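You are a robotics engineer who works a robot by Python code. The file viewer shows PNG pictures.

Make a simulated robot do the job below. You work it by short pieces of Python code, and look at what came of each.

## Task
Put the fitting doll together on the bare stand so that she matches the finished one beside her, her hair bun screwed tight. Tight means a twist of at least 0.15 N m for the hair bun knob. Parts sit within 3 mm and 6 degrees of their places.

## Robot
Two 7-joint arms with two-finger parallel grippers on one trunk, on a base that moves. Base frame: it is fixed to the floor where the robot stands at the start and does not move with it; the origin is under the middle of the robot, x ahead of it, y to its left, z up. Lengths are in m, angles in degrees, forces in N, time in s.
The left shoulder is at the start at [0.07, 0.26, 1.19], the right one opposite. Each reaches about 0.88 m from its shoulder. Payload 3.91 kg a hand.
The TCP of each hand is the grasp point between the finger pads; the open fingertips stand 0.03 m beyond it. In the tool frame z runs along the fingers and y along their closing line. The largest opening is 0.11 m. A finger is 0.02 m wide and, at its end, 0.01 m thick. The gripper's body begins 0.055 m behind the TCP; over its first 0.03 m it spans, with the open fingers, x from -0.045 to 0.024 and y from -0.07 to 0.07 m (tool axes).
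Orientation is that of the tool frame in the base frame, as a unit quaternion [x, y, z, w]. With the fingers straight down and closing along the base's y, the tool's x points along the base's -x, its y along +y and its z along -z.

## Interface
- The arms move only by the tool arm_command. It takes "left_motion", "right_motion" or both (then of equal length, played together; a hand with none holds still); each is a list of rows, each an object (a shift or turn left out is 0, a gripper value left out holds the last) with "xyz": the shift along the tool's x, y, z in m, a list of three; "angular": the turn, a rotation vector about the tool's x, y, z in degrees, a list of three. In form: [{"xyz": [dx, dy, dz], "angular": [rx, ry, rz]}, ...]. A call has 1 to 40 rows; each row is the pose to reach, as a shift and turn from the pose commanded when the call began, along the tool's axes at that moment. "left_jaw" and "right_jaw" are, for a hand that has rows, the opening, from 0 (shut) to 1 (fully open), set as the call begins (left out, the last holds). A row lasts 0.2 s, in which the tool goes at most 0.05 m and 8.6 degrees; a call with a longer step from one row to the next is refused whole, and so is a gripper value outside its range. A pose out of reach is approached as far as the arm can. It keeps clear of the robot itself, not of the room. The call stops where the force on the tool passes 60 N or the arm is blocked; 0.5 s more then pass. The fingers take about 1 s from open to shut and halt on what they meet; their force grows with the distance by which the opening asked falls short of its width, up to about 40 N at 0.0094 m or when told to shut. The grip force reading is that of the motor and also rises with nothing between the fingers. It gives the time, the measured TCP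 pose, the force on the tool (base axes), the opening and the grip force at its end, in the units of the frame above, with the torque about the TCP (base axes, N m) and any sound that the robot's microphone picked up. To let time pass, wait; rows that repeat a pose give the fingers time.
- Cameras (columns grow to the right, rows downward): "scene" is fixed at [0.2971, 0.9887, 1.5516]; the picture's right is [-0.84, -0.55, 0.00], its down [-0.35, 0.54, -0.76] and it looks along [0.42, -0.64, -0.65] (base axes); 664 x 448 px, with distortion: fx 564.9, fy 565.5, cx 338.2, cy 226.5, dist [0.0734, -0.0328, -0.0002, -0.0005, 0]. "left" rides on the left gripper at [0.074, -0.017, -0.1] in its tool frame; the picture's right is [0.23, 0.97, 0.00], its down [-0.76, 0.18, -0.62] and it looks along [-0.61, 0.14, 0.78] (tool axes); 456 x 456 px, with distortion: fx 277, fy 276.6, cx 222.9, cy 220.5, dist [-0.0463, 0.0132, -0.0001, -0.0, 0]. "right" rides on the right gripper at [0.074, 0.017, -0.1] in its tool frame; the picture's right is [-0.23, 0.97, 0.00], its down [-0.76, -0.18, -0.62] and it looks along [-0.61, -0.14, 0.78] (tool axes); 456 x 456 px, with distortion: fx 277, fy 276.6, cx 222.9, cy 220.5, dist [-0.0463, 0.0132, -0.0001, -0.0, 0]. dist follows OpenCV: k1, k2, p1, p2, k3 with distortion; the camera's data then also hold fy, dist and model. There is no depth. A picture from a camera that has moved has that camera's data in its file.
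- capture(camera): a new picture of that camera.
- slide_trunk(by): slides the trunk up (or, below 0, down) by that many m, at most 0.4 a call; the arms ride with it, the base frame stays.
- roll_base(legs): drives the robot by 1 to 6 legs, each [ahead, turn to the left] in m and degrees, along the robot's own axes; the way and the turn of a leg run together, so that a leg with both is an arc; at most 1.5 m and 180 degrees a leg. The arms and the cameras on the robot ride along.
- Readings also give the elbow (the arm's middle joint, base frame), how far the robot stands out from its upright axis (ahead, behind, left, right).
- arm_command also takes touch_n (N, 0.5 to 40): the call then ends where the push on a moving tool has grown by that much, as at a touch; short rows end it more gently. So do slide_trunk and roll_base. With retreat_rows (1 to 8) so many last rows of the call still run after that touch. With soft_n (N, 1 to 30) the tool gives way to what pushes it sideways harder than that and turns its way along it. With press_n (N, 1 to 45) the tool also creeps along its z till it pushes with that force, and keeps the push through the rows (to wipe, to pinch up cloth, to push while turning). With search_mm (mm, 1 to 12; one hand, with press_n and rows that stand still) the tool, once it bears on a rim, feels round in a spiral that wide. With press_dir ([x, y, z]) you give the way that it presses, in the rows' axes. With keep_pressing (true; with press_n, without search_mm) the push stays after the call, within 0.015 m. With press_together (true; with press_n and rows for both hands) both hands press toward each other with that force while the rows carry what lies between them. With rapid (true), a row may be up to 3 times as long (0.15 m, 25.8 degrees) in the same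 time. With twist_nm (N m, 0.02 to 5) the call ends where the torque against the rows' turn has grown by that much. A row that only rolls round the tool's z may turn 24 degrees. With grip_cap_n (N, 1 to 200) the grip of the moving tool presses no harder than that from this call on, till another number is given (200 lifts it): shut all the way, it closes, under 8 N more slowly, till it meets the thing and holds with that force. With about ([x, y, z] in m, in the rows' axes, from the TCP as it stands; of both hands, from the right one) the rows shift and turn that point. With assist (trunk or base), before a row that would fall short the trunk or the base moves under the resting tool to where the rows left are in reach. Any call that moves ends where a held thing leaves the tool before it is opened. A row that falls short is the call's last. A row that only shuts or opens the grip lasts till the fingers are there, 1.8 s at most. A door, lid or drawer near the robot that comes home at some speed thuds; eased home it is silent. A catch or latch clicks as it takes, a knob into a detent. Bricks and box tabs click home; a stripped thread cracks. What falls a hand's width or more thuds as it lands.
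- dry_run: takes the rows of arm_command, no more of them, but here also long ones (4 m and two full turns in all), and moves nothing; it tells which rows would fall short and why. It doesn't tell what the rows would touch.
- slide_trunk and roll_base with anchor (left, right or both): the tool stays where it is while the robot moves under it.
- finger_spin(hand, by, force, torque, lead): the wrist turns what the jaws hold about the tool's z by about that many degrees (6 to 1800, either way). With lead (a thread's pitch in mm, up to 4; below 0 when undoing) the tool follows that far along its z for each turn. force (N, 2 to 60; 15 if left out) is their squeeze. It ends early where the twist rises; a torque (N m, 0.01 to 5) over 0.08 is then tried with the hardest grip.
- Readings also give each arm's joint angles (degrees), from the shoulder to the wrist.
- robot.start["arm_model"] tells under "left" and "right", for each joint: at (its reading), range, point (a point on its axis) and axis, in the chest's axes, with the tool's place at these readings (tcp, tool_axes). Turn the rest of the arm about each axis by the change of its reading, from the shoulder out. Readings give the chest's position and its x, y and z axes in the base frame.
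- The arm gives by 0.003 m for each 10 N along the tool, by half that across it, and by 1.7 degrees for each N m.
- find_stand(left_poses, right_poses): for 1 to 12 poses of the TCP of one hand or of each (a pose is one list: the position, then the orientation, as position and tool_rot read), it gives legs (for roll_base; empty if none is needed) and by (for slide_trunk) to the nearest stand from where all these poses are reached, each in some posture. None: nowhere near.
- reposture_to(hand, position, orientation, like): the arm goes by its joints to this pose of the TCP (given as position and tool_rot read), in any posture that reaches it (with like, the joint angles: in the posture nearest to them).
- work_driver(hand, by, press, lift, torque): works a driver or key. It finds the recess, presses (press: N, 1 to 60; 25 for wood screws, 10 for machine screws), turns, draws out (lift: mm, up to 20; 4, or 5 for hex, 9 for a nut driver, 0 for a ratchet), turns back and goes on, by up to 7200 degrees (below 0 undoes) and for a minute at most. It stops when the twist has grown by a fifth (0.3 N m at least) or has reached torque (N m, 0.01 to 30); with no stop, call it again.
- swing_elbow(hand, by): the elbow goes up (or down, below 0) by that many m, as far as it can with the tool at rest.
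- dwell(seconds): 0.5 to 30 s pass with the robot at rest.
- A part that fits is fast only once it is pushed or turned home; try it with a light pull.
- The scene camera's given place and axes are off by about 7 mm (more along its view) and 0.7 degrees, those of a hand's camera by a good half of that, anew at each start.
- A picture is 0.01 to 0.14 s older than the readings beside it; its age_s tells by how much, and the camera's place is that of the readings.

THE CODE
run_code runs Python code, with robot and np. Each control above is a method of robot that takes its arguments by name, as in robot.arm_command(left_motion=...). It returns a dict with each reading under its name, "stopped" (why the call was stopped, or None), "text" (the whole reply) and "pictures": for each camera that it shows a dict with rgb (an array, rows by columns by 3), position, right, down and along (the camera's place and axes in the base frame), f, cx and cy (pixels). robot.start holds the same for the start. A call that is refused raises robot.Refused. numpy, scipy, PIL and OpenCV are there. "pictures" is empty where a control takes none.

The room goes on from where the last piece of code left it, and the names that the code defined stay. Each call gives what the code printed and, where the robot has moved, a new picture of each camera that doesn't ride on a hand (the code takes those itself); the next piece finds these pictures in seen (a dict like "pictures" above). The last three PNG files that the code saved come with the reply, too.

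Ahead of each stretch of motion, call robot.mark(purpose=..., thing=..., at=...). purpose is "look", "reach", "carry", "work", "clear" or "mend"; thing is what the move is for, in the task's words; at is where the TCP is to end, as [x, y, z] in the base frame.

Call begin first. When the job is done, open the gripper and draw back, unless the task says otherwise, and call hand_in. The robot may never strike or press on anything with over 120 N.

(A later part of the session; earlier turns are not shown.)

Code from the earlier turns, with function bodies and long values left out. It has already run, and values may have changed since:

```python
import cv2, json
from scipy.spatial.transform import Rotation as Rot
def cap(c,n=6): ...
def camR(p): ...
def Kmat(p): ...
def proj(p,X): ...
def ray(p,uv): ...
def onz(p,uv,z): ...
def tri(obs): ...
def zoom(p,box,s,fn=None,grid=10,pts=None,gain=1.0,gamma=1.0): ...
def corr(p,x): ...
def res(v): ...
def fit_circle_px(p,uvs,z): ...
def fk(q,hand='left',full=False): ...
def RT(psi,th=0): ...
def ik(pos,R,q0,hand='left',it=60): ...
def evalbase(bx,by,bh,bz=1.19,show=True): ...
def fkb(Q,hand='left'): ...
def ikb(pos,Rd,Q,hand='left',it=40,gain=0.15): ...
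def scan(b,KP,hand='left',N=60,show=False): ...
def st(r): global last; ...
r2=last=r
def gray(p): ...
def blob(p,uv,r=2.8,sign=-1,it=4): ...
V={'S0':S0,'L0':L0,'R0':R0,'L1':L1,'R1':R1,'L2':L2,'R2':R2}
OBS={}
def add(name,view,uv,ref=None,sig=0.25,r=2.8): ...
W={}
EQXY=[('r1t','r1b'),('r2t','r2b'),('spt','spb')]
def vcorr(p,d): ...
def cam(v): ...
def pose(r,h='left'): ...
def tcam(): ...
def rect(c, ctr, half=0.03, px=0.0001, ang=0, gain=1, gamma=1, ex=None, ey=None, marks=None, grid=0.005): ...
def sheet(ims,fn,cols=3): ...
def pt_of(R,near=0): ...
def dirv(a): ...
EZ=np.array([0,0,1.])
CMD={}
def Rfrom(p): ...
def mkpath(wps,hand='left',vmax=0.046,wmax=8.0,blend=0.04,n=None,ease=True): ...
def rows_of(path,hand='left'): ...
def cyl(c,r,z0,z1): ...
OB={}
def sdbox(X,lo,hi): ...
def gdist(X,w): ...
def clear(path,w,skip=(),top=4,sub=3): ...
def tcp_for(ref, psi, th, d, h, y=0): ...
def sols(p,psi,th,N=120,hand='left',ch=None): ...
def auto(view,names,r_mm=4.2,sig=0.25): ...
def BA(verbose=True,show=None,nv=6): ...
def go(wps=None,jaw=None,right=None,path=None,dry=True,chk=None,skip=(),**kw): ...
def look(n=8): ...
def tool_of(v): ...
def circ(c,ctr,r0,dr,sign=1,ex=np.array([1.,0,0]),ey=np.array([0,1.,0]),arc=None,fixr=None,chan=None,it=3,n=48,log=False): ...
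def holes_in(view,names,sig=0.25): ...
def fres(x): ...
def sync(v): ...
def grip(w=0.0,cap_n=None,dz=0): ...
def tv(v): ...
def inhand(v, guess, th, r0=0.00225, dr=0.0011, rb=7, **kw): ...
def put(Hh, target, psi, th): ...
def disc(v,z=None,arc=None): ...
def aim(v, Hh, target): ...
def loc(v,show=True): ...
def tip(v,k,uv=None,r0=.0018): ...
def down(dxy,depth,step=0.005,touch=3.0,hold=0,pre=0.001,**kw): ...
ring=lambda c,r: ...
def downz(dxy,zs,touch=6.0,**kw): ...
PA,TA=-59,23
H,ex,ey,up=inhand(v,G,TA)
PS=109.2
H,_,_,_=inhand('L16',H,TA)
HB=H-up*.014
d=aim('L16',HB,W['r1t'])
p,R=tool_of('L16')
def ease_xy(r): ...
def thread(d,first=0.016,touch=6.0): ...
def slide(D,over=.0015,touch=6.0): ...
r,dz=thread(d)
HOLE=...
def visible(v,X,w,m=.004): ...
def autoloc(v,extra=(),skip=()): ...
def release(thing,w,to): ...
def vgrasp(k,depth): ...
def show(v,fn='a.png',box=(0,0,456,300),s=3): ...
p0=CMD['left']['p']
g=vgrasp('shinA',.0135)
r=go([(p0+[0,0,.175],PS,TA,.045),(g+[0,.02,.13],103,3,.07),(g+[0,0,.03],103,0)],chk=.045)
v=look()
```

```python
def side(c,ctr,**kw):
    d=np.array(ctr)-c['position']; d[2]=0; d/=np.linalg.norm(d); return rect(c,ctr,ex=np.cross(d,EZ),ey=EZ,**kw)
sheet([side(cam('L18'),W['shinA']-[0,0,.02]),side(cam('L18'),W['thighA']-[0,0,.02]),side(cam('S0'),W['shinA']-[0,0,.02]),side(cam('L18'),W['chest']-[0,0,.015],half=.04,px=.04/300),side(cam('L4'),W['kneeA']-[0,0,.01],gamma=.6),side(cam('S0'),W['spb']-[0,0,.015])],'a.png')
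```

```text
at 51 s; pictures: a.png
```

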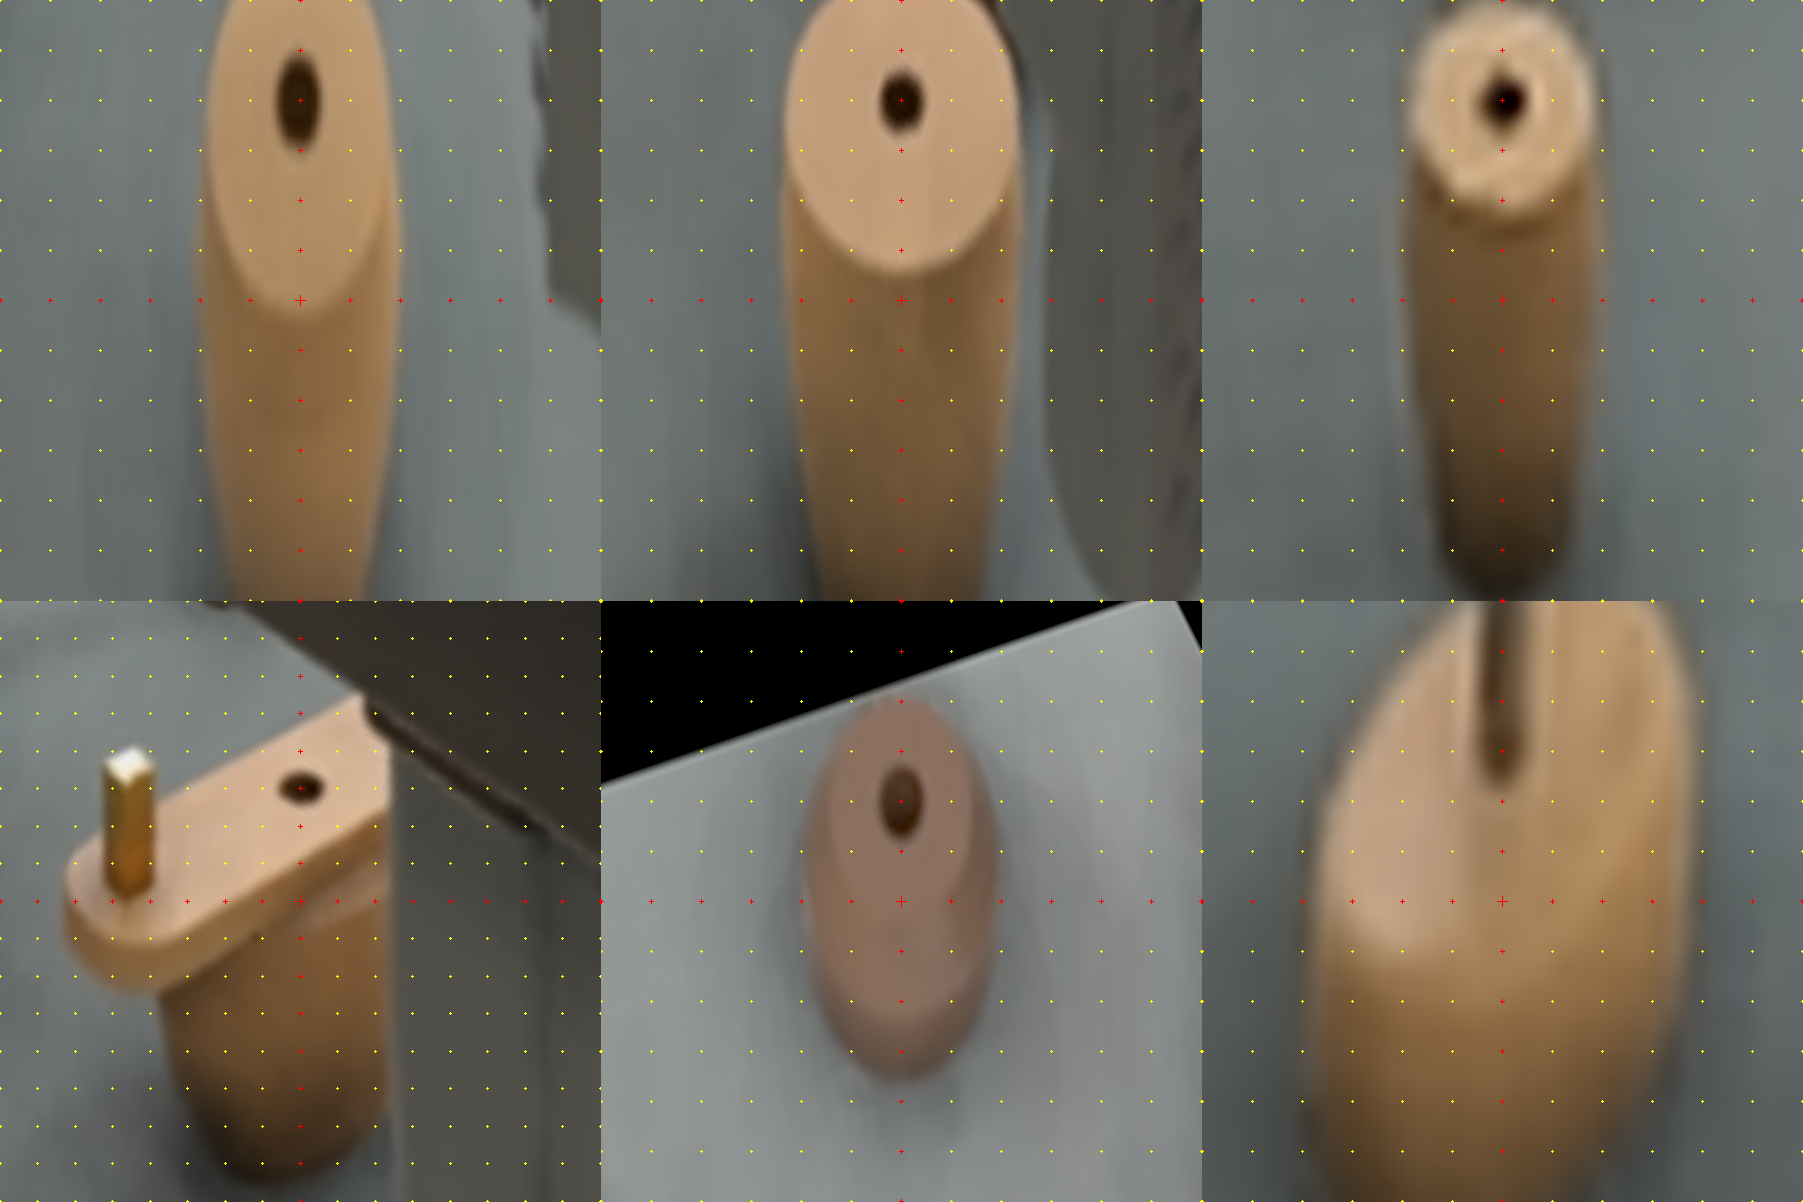

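```python
def pick(k,g,ps,th,w_open,cap_n=20,r0=None,rb=7,showit=True):
    r=go([(g,ps,th)],vmax=.02,jaw=w_open)
    Gc=CMD['left']['R'].T@(W[k]-CMD['left']['p'])
    r=grip(0,cap_n); v=look()
    try: autoloc(v,skip=[k]); p,R=tool_of(v); G=R.T@(W[k]-p); n=sum(v in OBS[q] for q in OBS)
    except Exception as e: print(e); G=Gc; n=0
    print('guess cmd',Gc*1e3,'pic',G*1e3,n)
    if n<2: G=(G+2*Gc)/3
    else: G=(G+Gc)/2
    out=inhand(v,G,th,r0=r0 or HOLE[k],rb=rb)
    HOLE.pop(k,None); OB.pop(k,None)
    return (v,)+out
g=vgrasp('shinA',.020)
v,H,ex,ey,up=pick('shinA',g,103,0,.034)
sheet([rect(tv(v),H,ex=-ey,ey=ex,half=.02),rect(tv(v),H-up*.042,ex=-ey,ey=ex,half=.02),zoom(V[v],(170,100,290,220),4,grid=20)],'a.png')
```

```text
t 51.8 stopped None | L [0.5505, 0.4079, 0.8408] [0.623, 0.782, 0.002, -0.002] F [0.4, 0.3, 0.2] T [0.0, -0.02, -0.01] w 0.0344 gf 0.0 q [79.3, 61.9, -124.0, 117.8, -52.2, -23.5, 62.3] chest [0.2136, 0.0007, 1.2985]
  >> ["left joints allow a turn about the tool's z of: [230.0, -110.0]"]
   read-cmd mm [-1.6  1.9  1. ] deg [ 0.32  0.04 -0.09] rows 4
t 53.0 stopped None | L [0.55, 0.4075, 0.8412] [0.623, 0.782, 0.0, -0.002] F [0.2, -0.1, 1.2] T [-0.07, 0.02, -0.01] w 0.0188 gf 18.6 q [79.3, 62.0, -123.9, 118.0, -52.3, -23.5, 62.4] chest [0.2136, 0.0007, 1.2985]
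  >> ["left joints allow a turn about the tool's z of: [230.0, -110.0]"]
   read-cmd mm [-2.1  1.5  1.4] deg [ 0.14  0.18 -0.09] rows 1
loc L19 [ 1.27 -0.23  0.34 -0.   -0.01  0.  ] {'flower': [0.1, 0.0], 'thighA': [0.0, 0.1], 'kneeA': [-0.1, -0.0]}
sync [-1.29  1.01  1.35] [102.94   0.24]
guess cmd [ 0.  0. 10.] pic [-1.3248  1.0368 11.3463] 3
in hand [-1.1  -0.63 10.67] r 2.21 e 0.04 px [228.9918 194.5832]
at 53 s; pictures: scene, a.png
```

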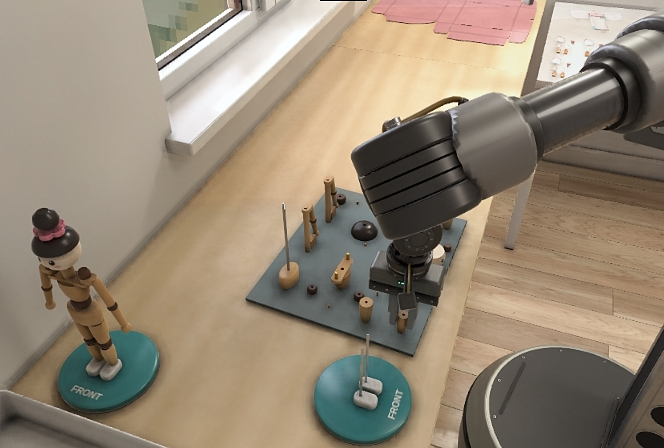

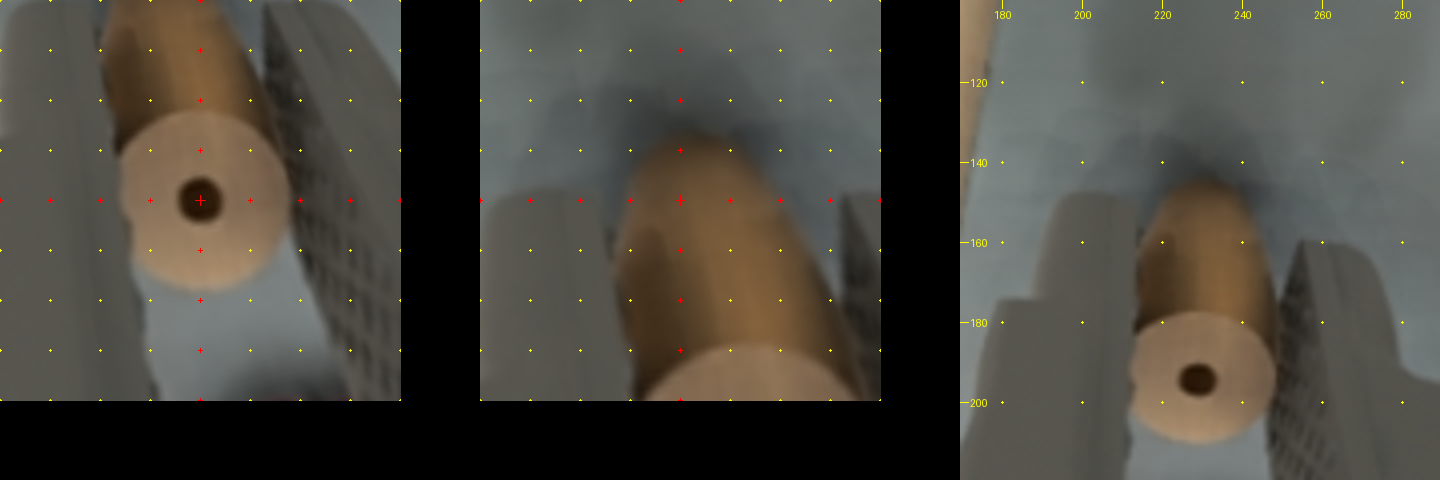

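```python
def carry_to(thing,HB,tipX,ps,th,gap,final,lift=.05,via=None,w=.02,lb=.03,top=.03,**kw):
    p0=CMD['left']['p']; ps0,th0=pt_of(CMD['left']['R'],CMD['left']['psi']); hov=put(HB,tipX+[0,0,gap],ps,th)
    robot.mark(purpose='carry',thing=thing,at=put(HB,final,ps,th).tolist())
    hz=max(hov[2]+top,p0[2]+lift)
    mid=p0+(hov-p0)*.12; mid[2]=hz+.005
    wps=[(p0+[0,0,lift],ps0,th0,lb)]+(via if via is not None else [(mid,ps0+(ps-ps0)*.25,th0+(th-th0)*.25,.08)])+[(np.r_[hov[:2],hz],ps,th,top*.85),(hov,ps,th)]
    return go(wps,chk=w,**kw)
HB=H-up*.042
r=carry_to('shin',HB,W['r2t'],103,0,.02,W['r2b']+[0,0,.014],top=.02)
v=look(); print(v); H,_,_,_=inhand(v,H,0)
sheet([rect(tv(v),H-up*.042,ex=-ey,ey=ex,half=.02,px=.00005,grid=.002),zoom(V[v],(150,40,310,220),5,grid=20,pts=proj(cam(v),[W[k] for k in('r1t','r2t','O','s2')]))],'a.png')
```

```text
clear: [('thighA', np.float64(33.2), 'tip', 0), ('r2', np.float64(41.2), 'tip', 8), ('r1', np.float64(43.8), 'tip', 8), ('flower', np.float64(54.8), 'tip', 0)]
t 55.3 stopped None | L [0.536, 0.5648, 0.9909] [0.624, 0.782, 0.001, -0.002] F [-0.8, -0.4, -0.3] T [-0.01, -0.01, 0.0] w 0.0186 gf 18.9 q [109.2, 89.0, -118.7, 114.5, -81.4, -3.7, 38.0] chest [0.214, 0.0007, 1.2988]
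  >> ["left joints allow a turn about the tool's z of: [210.0, -130.0]"]
   read-cmd mm [-1.9 -0.8 -3.2] deg [ 0.23  0.11 -0.18] rows 9
L20
in hand [-1.08 -0.53 10.67] r 2.20 e 0.00 px [229.2285 194.5874]
at 55 s; pictures: scene, a.png
```

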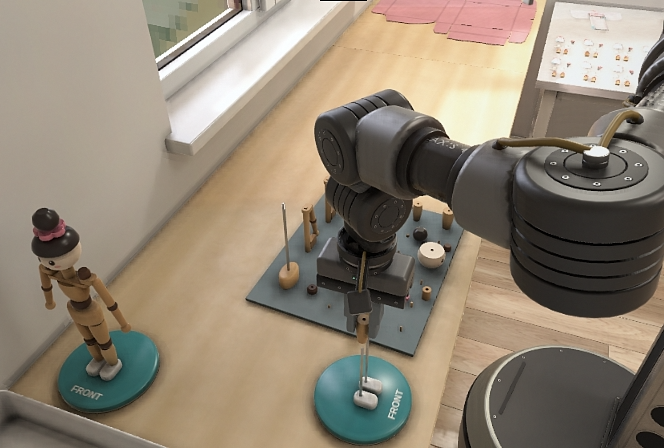

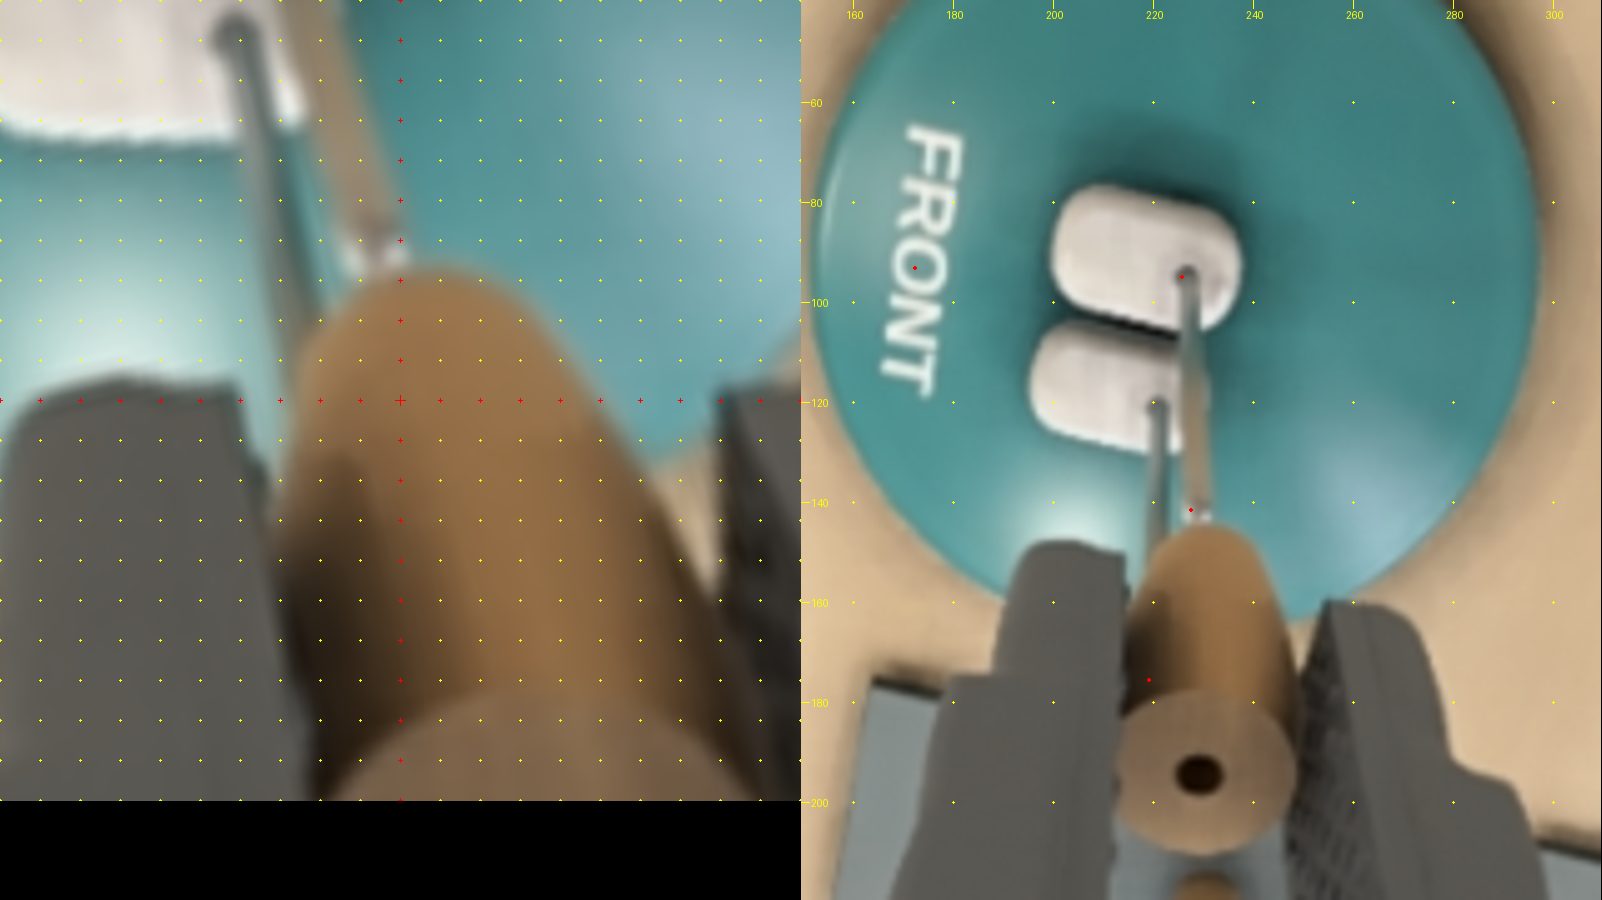

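```python
WARM=[1,-.3,-.7]
def rim_world(v,k,h,r0,span=55):
    c=cam(v); X=W[k]-[0,0,h]; a0=np.degrees(np.arctan2(*(c['position']-X)[1::-1]))
    Xf,r_,e=circ(c,X,r0,.002,sign=-1,chan=WARM,arc=[(a0-span,a0+span)],fixr=r0,n=120); return Xf-X,e
def rim_hand(v,X,r0,span=55,chan=WARM,sign=-1,**kw):
    t=tv(v); dd=t['position']-X; a0=np.degrees(np.arctan2(dd@ey,dd@ex))
    Xf,r_,e=circ(t,X,r0,.0025,sign=sign,chan=chan,ex=ex,ey=ey,arc=[(a0-span,a0+span)],fixr=r0,n=120,**kw); return Xf,e
for r0 in(.0062,.0066,.007):
    print(r0,[(np.round(a*1e3,2),round(e,2)) for a,e in[rim_world('L18','shinA',.042,r0)]],[(np.round(a*1e3,2),round(e,2)) for a,e in[rim_hand('L20',H-up*.042+[0,.0015,0],r0)]])
add('O','L20',(173,93),sig=.3); add('s2','L20',(226.6,94.8),sig=.4); add('r2t','L20',(228.6,142.3),sig=.5); add('c1','L20',(163.3,177),sig=.7)
sheet([rect(cam('L18'),W['shinA']-[0,0,.042],ang=13,half=.02,px=.00005,grid=.002),zoom(V['L20'],(210,125,245,160),20,grid=5),zoom(V['L20'],(160,75,240,130),10,grid=5,pts=[OBS[k]['L20'][0] for k in('O','s2')])],'a.png')
```

```text
0.0062 [(array([-0.18,  0.57,  0.  ]), np.float64(0.04))] [(array([-0.56,  1.09, 52.67]), np.float64(0.06))]
0.0066 [(array([0.04, 0.17, 0.  ]), np.float64(0.04))] [(array([-1.  ,  1.17, 52.67]), np.float64(0.05))]
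0.007 [(array([ 0.27, -0.24,  0.  ]), np.float64(0.04))] [(array([-1.44,  1.23, 52.67]), np.float64(0.05))]
at 55 s; pictures: none, as the robot has not moved
```

```python
loc('L20'); sync('L20')
HB=rim_hand('L20',H-up*.042+[0,.0015,0],.0068)[0]-[0,.00014,0]
def level_to(v,H,HB,target,frac=1.0,n=3,yaw=0):
    p,R=tool_of(v); a=R@(HB-H); a/=np.linalg.norm(a); rv=np.cross(a,-EZ)*frac+np.radians(yaw)*EZ; c=CMD['left']; out=[]
    b0=p+R@HB
    for f in (np.arange(1,n+1)/n):
        fz=np.sin(f*np.pi/2); fx=min(1,f*1.6); dR=Rot.from_rotvec(rv*fx).as_matrix(); b=b0+(target-b0)*[fx,fx,fz]
        out.append((b-dR@R@HB,dR@c['R'],c['psi']+yaw*fx))
    print('level deg',np.round(np.degrees(rv),2),'shift',np.round((target-b0)*1e3,1)); return out
r=go(path=level_to('L20',H,HB,W['r2t']+[0,0,.0035]))
v=look(); print(v)
zoom(V[v],(150,60,290,220),8,'a.png',grid=10,pts=proj(cam(v),[W[k] for k in('r1t','r2t','O','s2')]))
```

```text
loc L20 [-0.6  -0.3  -0.32 -0.02  0.    0.  ] {'r2t': [-0.1, -0.6], 'c1': [0.4, 0.1], 'O': [0.0, 0.2], 's2': [-0.2, 0.2]}
sync [-0.65 -0.45 -0.77] [102.93   0.28]
level deg [-0.55  2.04  0.  ] shift [ -0.9  -0.  -15.7]
t 56.2 stopped None | L [0.539, 0.564, 0.9756] [0.622, 0.783, -0.013, -0.01] F [-0.3, 0.7, -1.6] T [0.0, -0.01, 0.02] w 0.0186 gf 18.7 q [106.5, 87.0, -120.3, 111.7, -78.4, -3.1, 37.0] chest [0.2134, 0.0007, 1.2988]
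  >> ["left joints allow a turn about the tool's z of: [210.0, -130.0]"]
   read-cmd mm [ 0.8 -1.6 -2. ] deg [ 0.1  -0.21  0.07] rows 3
L21
at 56 s; pictures: scene, a.png
```

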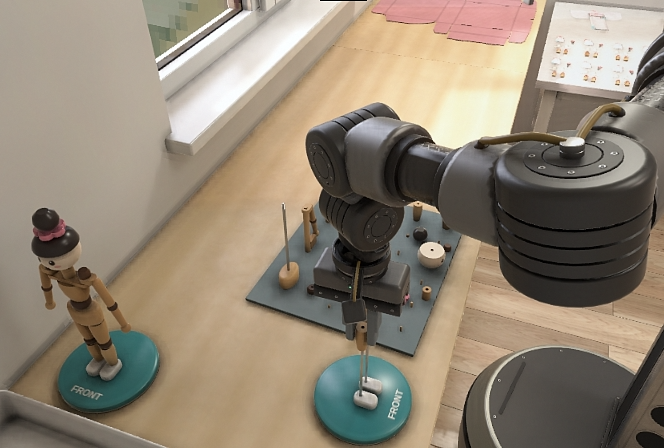

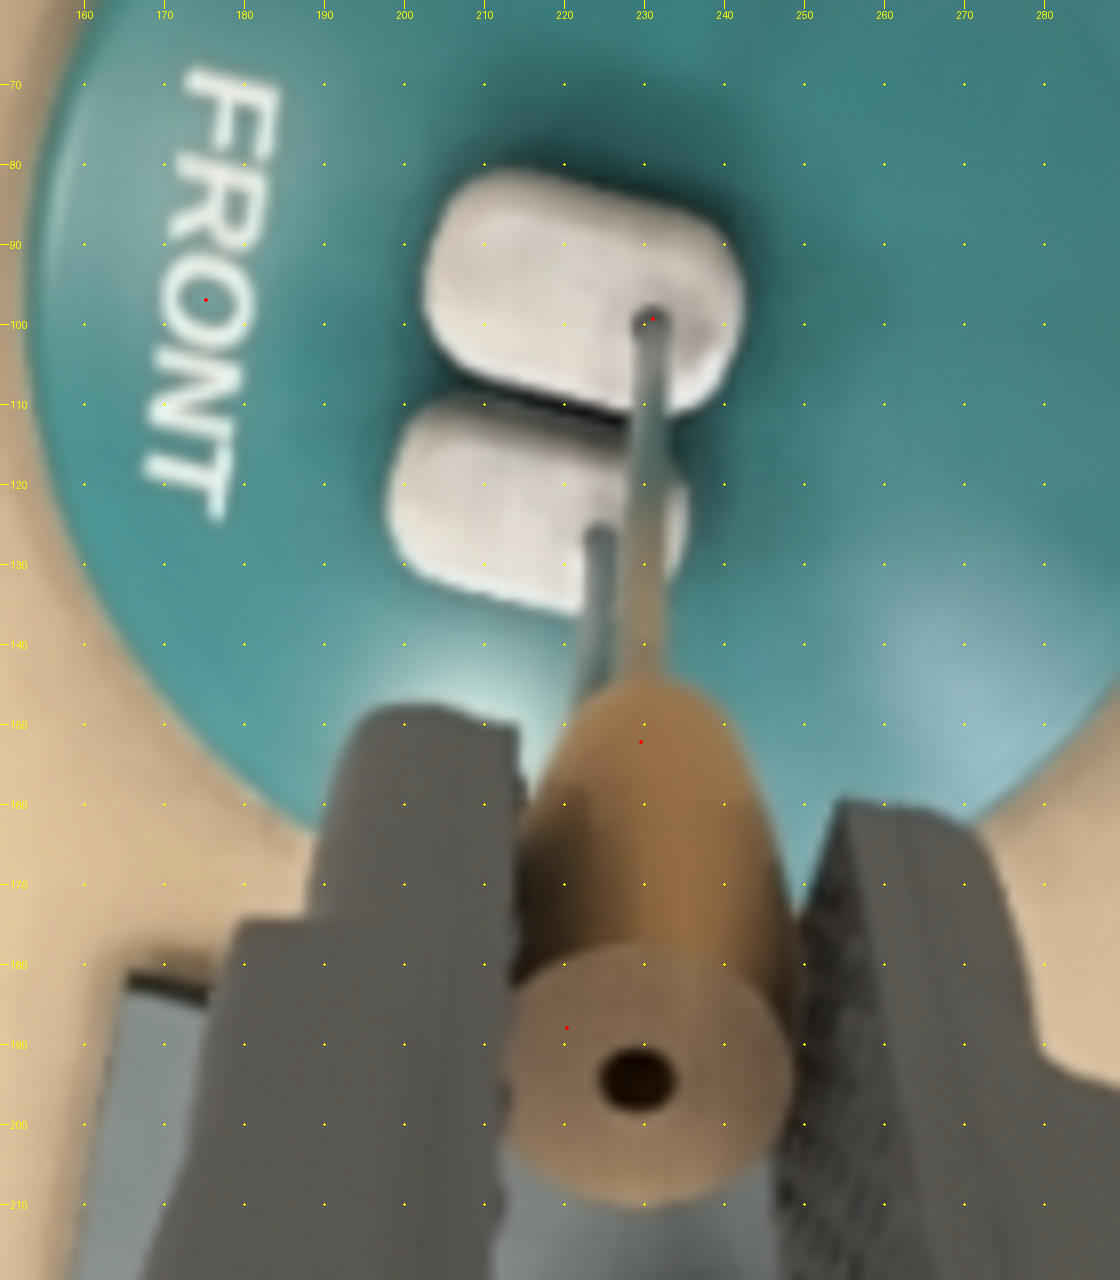

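```python
def patch(c,ctr,hx,hy,px,ang):
    a=np.radians(ang); e1=np.array([np.cos(a),np.sin(a),0]); e2=np.array([-np.sin(a),np.cos(a),0])
    u,w=np.meshgrid(np.arange(-hx,hx+1)*px,np.arange(-hy,hy+1)*px); uv=proj(c,(ctr+u[...,None]*e1+w[...,None]*e2).reshape(-1,3)).reshape(*u.shape,2).astype(np.float32)
    return cv2.remap(c['f32'][...,0].copy(),uv[...,0],uv[...,1],cv2.INTER_CUBIC),e1,e2
c17=cam('L17'); TO=patch(c17,onz(c17,OBS['O']['L17'][0],W['O'][2]),70,65,1e-4,103)[0]; TO=cv2.GaussianBlur(TO,(0,0),4)
def findO(v,sig=.2):
    c=cam(v); I,e1,e2=patch(c,W['O'],110,105,1e-4,103); M=cv2.matchTemplate(I,TO,cv2.TM_CCOEFF_NORMED); j,i=np.unravel_index(M.argmax(),M.shape)
    if M.max()>.8:
        OBS['O'][v]=(proj(c,W['O']+(i-40)*1e-4*e1+(j-40)*1e-4*e2),sig)
    print('O match %.2f'%M.max(),end=' '); return M.max()
for v_ in('L8','L9','L10','L11','L12','L16','L20'):
    o=OBS['O'][v_][0].copy(); findO(v_); print(v_,np.round(OBS['O'][v_][0]-o,2))
findO('L21'); add('s2','L21',(230.8,100),sig=.4); add('c1','L21',(165.3,182.6),sig=.7)
BA(show=['r1t','r2t','O','s2'],nv=2); sync('L21')
H,_,_,_=inhand('L21',H,0); HB=rim_hand('L21',HB,.0068)[0]-[0,.00014,0]; print(HB)
d=aim('L21',HB,W['r2t']); print(d); p,R=tool_of('L21'); print(R@(HB-H))
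print(disc('L21',arc=[(20,200)]),(W['r1b']+W['r2b'])/2)
```

```text
O match 0.97 L8 [0.07 0.09]
O match 0.55 L9 [0. 0.]
O match 0.62 L10 [0. 0.]
O match 0.75 L11 [0. 0.]
O match 0.98 L12 [0.23 0.84]
O match 0.97 L16 [ 0.15 -0.85]
O match 0.92 L20 [ 0.17 -0.34]
O match 0.92 cost 51.7 n 296
scene [-1.18  0.54 -1.75 -0.09  0.07 -0.13] +- [1.65 1.87 1.69 0.1  0.09 0.1 ]
left [-3.64  2.1   6.33  0.37  0.19 -0.25] +- [0.16 0.38 0.79 0.05 0.05 0.06]
L20 [-0.48 -0.4  -0.1  -0.02  0.01  0.  ]
L21 [-0.    0.29  0.12  0.01  0.    0.  ]
r1t [0.5433 0.5399 0.9218] [0.2 0.2 0.9] {}
r2t [0.5377 0.5642 0.9217] [0.3 0.2 0.9] {}
O [0.4899 0.5404 0.7964] [0.3 0.3 1. ] {}
s2 [0.5374 0.5644 0.8094] [0.3 0.3 1.2] {}
sync [ 0.79 -0.36 -1.77] [102.81  -0.  ]
in hand [-1.   -0.55 10.67] r 2.20 e 0.00 px [229.2279 194.5907]
[-0.0011  0.0009  0.0527]
[-0.0007  0.0002 -0.0014]
[ 0.     -0.0001 -0.042 ]
(array([0.5405, 0.5523, 0.7944]), np.float64(0.07403486366778729), np.float64(0.048229844760461237)) [0.5405 0.5521 0.7964]
at 56 s; pictures: none, as the robot has not moved
```

```python
for v_ in('L9','L10','L11'): OBS['O'][v_]=(OBS['O'][v_][0],.6)
r,dz=thread(d)
if r['stopped'] is None:
    r=slide(W['r2t'][2]-W['r2b'][2]-.0135-d[2]-dz,over=.001)
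v=look(); print(v); findO(v); loc(v); sync(v); print(aim(v,HB,W['r2b']+[0,0,.0135]))
zoom(V[v],(100,20,360,260),5,'a.png',grid=20)
```

```text
t 58.2 stopped None | L [0.537, 0.5664, 0.957] [0.622, 0.783, -0.014, -0.009] F [0.9, -0.9, 0.0] T [-0.07, 0.0, -0.04] w 0.0185 gf 18.1 q [103.8, 86.6, -121.5, 110.6, -74.6, -4.2, 36.0] chest [0.2138, 0.0008, 1.2988]
  >> ["left joints allow a turn about the tool's z of: [200.0, -130.0]"]
   read-cmd mm [-1.3  0.9 -1.4] deg [-0.06 -0.23  0.08] rows 8
t 62.0 stopped stopped in row 16 (left hand): the force on the tool changed by as much as was asked; the commanded pose now lies on the row's line, as far along as the tool got | L [0.5375, 0.5656, 0.8869] [0.623, 0.782, -0.014, -0.01] F [-2.6, -1.8, -0.5] T [0.0, 0.04, -0.02] w 0.0183 gf 18.2 q [92.4, 81.9, -125.3, 105.0, -59.6, -6.6, 33.8] chest [0.2131, 0.0002, 1.2944]
  >> ["left joints allow a turn about the tool's z of: [200.0, -140.0]", "stopped in row 16 (left hand): the force on the tool changed by as much as was asked; the commanded pose now lies on the row's line, as far along as the tool got"]
   read-cmd mm [0. 0. 0.] deg [ 0.01 -0.14 -0.09] rows 22
L22
O match 0.94 loc L22 [ 0.98  0.47 -0.28  0.01 -0.01  0.  ] {'O': [0.0, -0.0]}
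sync [0.89 0.17 1.16] [102.82   0.03]
[-0.0001 -0.0002 -0.0254]
at 62 s; pictures: scene, a.png
```

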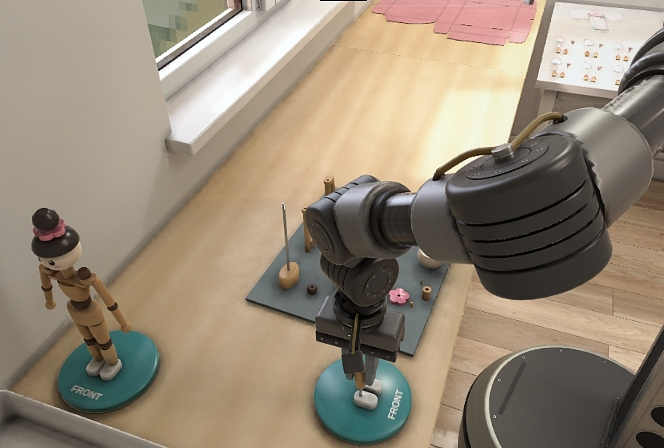

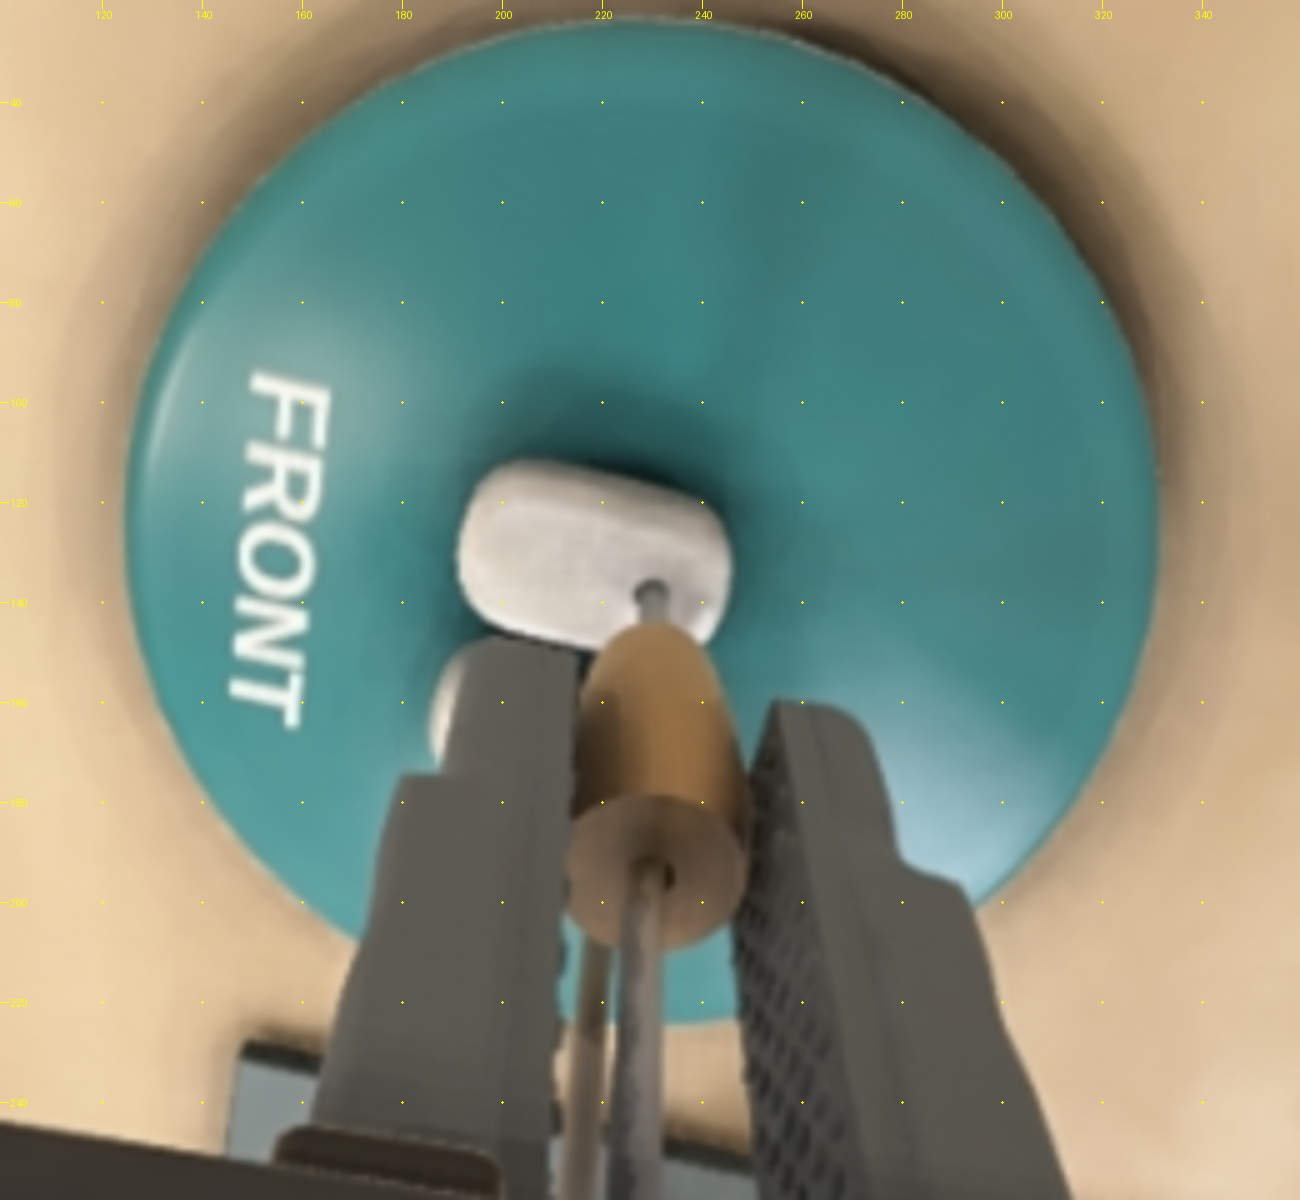

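```python
d=aim(v,HB,W['r2b']+[0,0,.0135])
r=slide(-d[2],over=.001)
v=look(); print(v); findO(v); loc(v); sync(v); print(aim(v,HB,W['r2b']+[0,0,.0135]))
zoom(V[v],(100,20,360,260),4,'a.png',grid=20)
```

```text
t 64.0 stopped stopped in row 8 (left hand): the force on the tool changed by as much as was asked; the commanded pose now lies on the row's line, as far along as the tool got | L [0.5358, 0.5653, 0.8664] [0.622, 0.783, -0.012, -0.01] F [1.7, 0.2, 0.2] T [-0.01, -0.02, 0.01] w 0.0184 gf 17.7 q [88.7, 80.4, -126.1, 103.2, -55.0, -7.2, 33.2] chest [0.2136, 0.0004, 1.2943]
  >> ["left joints allow a turn about the tool's z of: [200.0, -140.0]", "stopped in row 8 (left hand): the force on the tool changed by as much as was asked; the commanded pose now lies on the row's line, as far along as the tool got"]
   read-cmd mm [0. 0. 0.] deg [ 0.19 -0.28  0.07] rows 8
L23
O match 0.95 loc L23 [ 0.65 -1.21  0.39 -0.01 -0.01  0.01] {'O': [0.0, 0.1]}
sync [1.93 0.7  1.81] [102.99   0.09]
[ 0.0003 -0.0006 -0.0056]
at 64 s; pictures: scene, a.png
```

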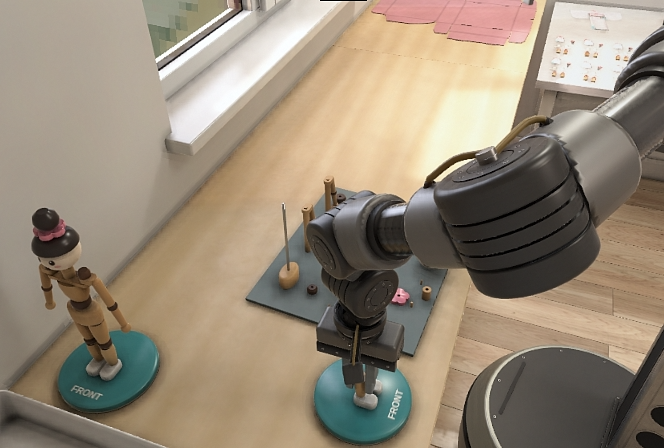

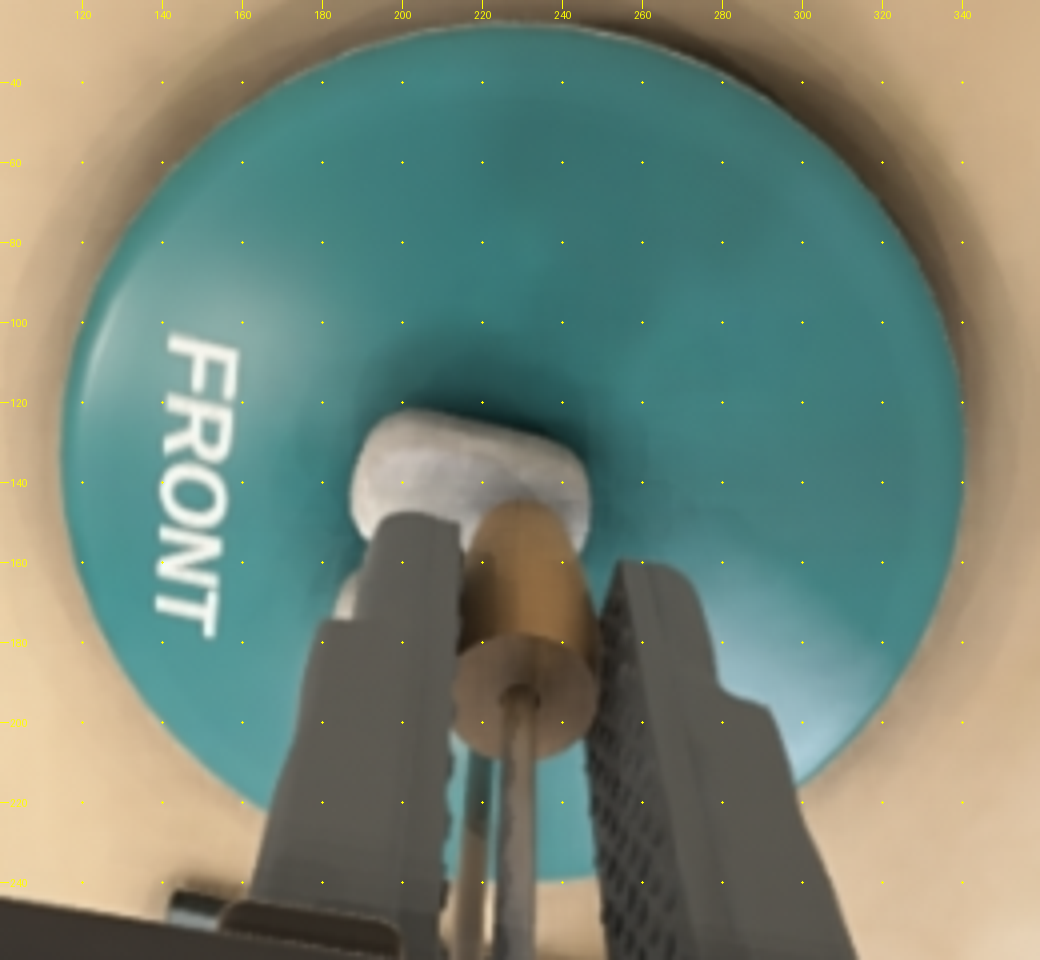

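```python
_mk=mkpath
def mkpath(wps,hand='left',fin=None,**kw):
    pl=_mk(wps,hand,**kw)
    if fin is None: return pl
    n=len(pl); return [(p,Rot.from_rotvec(fin*min(1,(i+1)/max(1,n-2))).as_matrix()@R,ps) for i,(p,R,ps) in enumerate(pl)]
def reach_to(thing,g,ps,th,w,rise,above=.006,via=None,hz=None,skip=(),app=.07,**kw):
    p0=CMD['left']['p']; ps0,th0=pt_of(CMD['left']['R'],CMD['left']['psi'])
    robot.mark(purpose='reach',thing=thing,at=g.tolist())
    top=p0+[0,0,rise]; ov=g+[0,0,app]; mid=g+(top-g)*.25; mid[2]=hz or (top[2]*.6+ov[2]*.4 if top[2]>ov[2] else ov[2]+.02)
    wps=[(top,ps0,th0,.035)]+(via if via is not None else [(mid,ps+(ps0-ps)*.15,th+(th0-th)*.15,.09)])+[(ov,ps,th,app*.55),(g+[0,0,above],ps,th)]
    return go(wps,chk=w,jaw=w,skip=skip,**kw)
def pick(k,g,ps,th,cap_n=20,r0=None,rb=7):
    r=go([(g,ps,th)],vmax=.02,dry=False)
    Gc=CMD['left']['R'].T@(W[k]-CMD['left']['p'])
    r=grip(0,cap_n); v=look()
    autoloc(v,skip=[k]); p,R=tool_of(v); G=R.T@(W[k]-p); n=sum(v in OBS[q] for q in OBS)
    print('guess cmd',Gc*1e3,'pic',G*1e3,n)
    G=(G+2*Gc)/3 if n<2 else (G+Gc)/2
    out=inhand(v,G,th,r0=r0 or HOLE[k],rb=rb)
    HOLE.pop(k,None); OB.pop(k,None)
    return (v,)+out
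p0=CMD['left']['p']; release('shin',.034,p0+[0,0,.1])
OB['shinA']=cyl(W['r2b'],.01,.81,.852)
g=vgrasp('shinB',.020)
r=reach_to('second shin',g,90,0,.036,.125)
v=look(); autoloc(v); show(v)
```

```text
t 64.6 stopped None | L [0.536, 0.5656, 0.8676] [0.621, 0.783, -0.018, -0.01] F [0.4, -0.4, 0.7] T [-0.06, 0.02, -0.01] w 0.0345 gf 0.1 q [88.7, 80.2, -126.1, 103.0, -55.3, -6.6, 33.2] chest [0.2134, 0.0004, 1.2944]
  >> ["left joints allow a turn about the tool's z of: [200.0, -140.0]"]
   read-cmd mm [-1.7 -0.4 -0.6] deg [-0.35  0.15  0.17] rows 1
clear: [('shinB', np.float64(7.9), 'tip', 14), ('shinA', np.float64(8.4), 'tip', 0), ('r2', np.float64(13.6), 'finger', 0), ('r1', np.float64(18.1), 'body', 0)]
t 68.3 stopped None | L [0.6664, 0.1181, 0.8436] [0.706, 0.708, -0.001, -0.001] F [0.0, 0.6, 0.4] T [-0.01, 0.01, 0.01] w 0.0358 gf 0.1 q [79.6, 14.1, -114.7, 97.1, -64.0, -13.2, 82.2] chest [0.2138, 0.0, 1.2956]
  >> ["left joints allow a turn about the tool's z of: [260.0, -90.0]"]
   read-cmd mm [-0.8 -3.6 -2.3] deg [0.   0.16 0.16] rows 16
loc L24 [1.2  0.53 0.54 0.   0.   0.02] {'shinB': [0.1, -0.2], 'thighB': [-0.1, 0.2]}
sync [-0.93 -3.36 -1.68] [90.02 -0.07]
at 68 s; pictures: scene, a.png
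```

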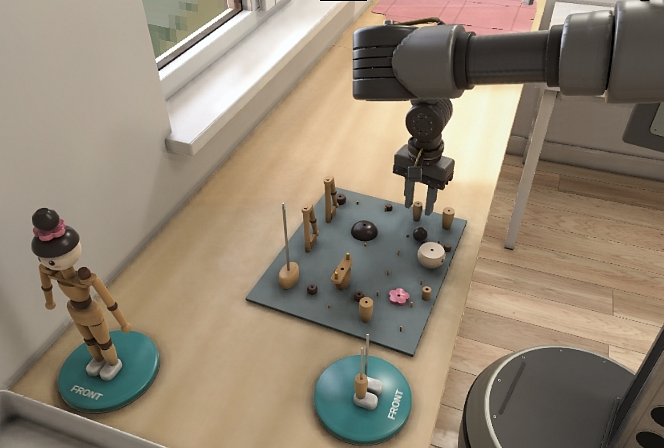

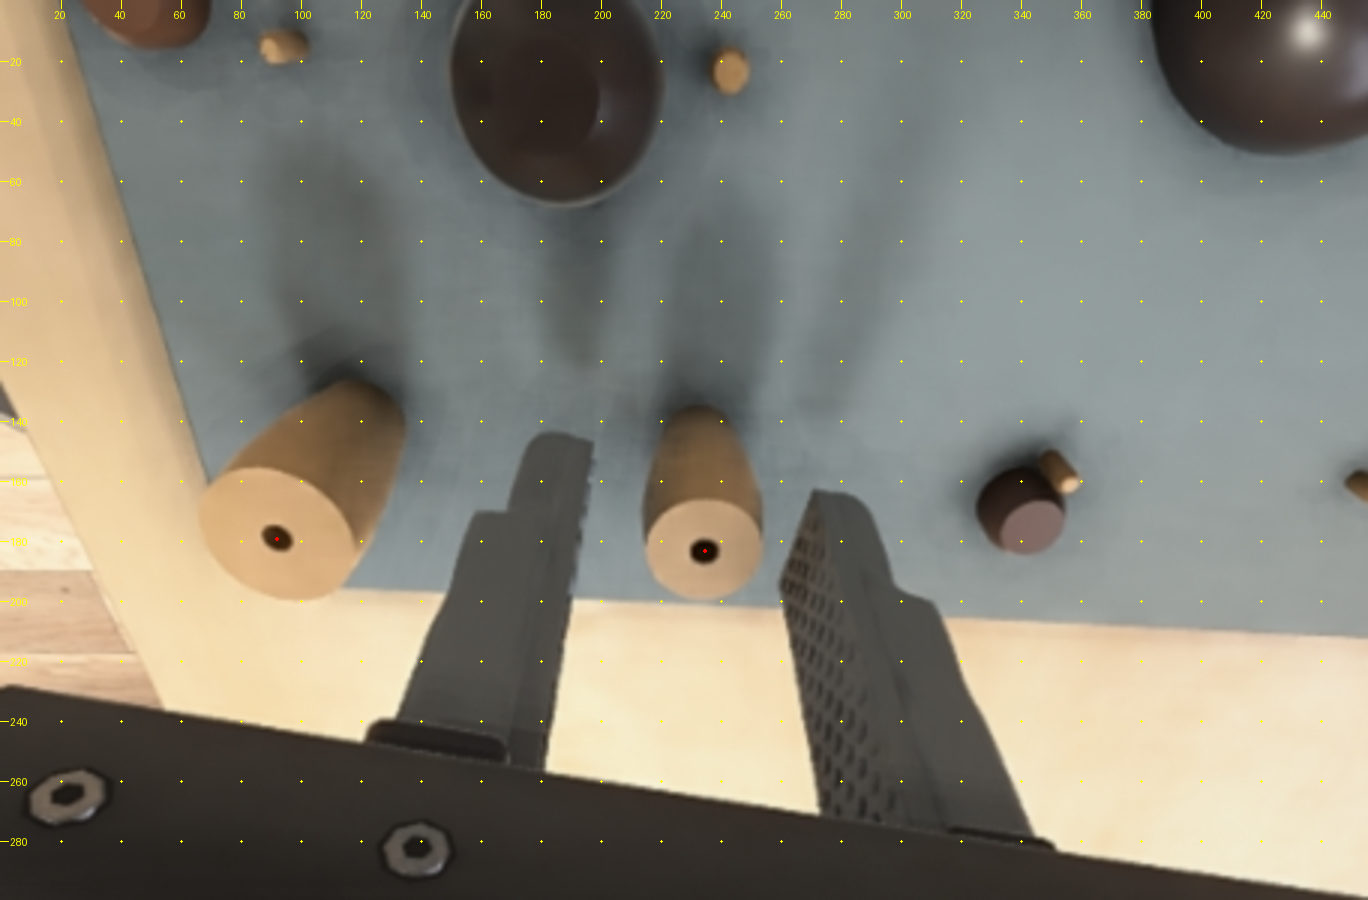

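```python
print(rim_world('L24','shinB',.042,.0068), [ (r0,rim_world('L24','thighB',.044,r0)) for r0 in(.008,.0085,.009)],[ (r0,rim_world('L18','thighA',.044,r0)) for r0 in(.008,.0085,.009)])
add('capB','L24',(343.5,175.3),sig=.4); add('bun','L24',(181,31),sig=.8)
v,H,ex,ey,up=pick('shinB',g,90,0)
HB,e=rim_hand(v,H-up*.042,.0068); print(HB*1e3,e)
sheet([rect(tv(v),H,ex=-ey,ey=ex,half=.02),rect(tv(v),HB,ex=-ey,ey=ex,half=.02,marks=ring(HB,.0068)),zoom(V[v],(170,100,290,220),4,grid=20)],'a.png')
```

```text
(array([ 0.0001, -0.0002,  0.    ]), np.float64(0.04616863313099706)) [(0.008, (array([0.0004, 0.0002, 0.    ]), np.float64(0.04319316230189856))), (0.0085, (array([ 0.0001, -0.0003,  0.    ]), np.float64(0.04071930713050041))), (0.009, (array([-0.0002, -0.0008,  0.    ]), np.float64(0.0780147308360907)))] [(0.008, (array([-0.0001, -0.0001,  0.    ]), np.float64(0.04356425562088523))), (0.0085, (array([ 0.0004, -0.0003,  0.    ]), np.float64(0.045108443228065655))), (0.009, (array([ 0.0009, -0.0006,  0.    ]), np.float64(0.04680092130466495)))]
t 68.8 stopped None | L [0.6663, 0.1223, 0.8391] [0.706, 0.708, -0.002, 0.0] F [0.0, 0.2, 0.5] T [0.0, 0.02, 0.0] w 0.0358 gf 0.1 q [79.3, 14.7, -114.9, 97.0, -63.6, -13.5, 81.4] chest [0.2143, 0.0004, 1.2934]
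  >> ["left joints allow a turn about the tool's z of: [260.0, -90.0]"]
   read-cmd mm [-0.9  0.6 -0.8] deg [-0.16  0.16  0.16] rows 1
t 70.3 stopped None | L [0.6668, 0.1221, 0.8396] [0.706, 0.708, -0.002, 0.0] F [-0.8, -0.9, -0.7] T [0.02, 0.0, 0.02] w 0.0185 gf 19.5 q [79.3, 14.7, -114.9, 96.8, -63.6, -13.3, 81.3] chest [0.2141, 0.0001, 1.2934]
  >> ["left joints allow a turn about the tool's z of: [260.0, -90.0]"]
   read-cmd mm [-0.4  0.4 -0.3] deg [-0.16  0.16  0.16] rows 1
loc L25 [-0.18 -0.25  0.27 -0.    0.   -0.  ] {'thighB': [-0.0, 0.0]}
sync [-0.09  1.36  1.29] [90.05  0.05]
guess cmd [ 0.  0. 10.] pic [-1.3708  0.1141 11.2925] 1
in hand [-1.81 -0.19 10.43] r 2.19 e 0.02 px [229.5648 196.46  ]
[-1.8243  0.1421 52.4308] 0.043766677334160016
at 70 s; pictures: scene, a.png
```

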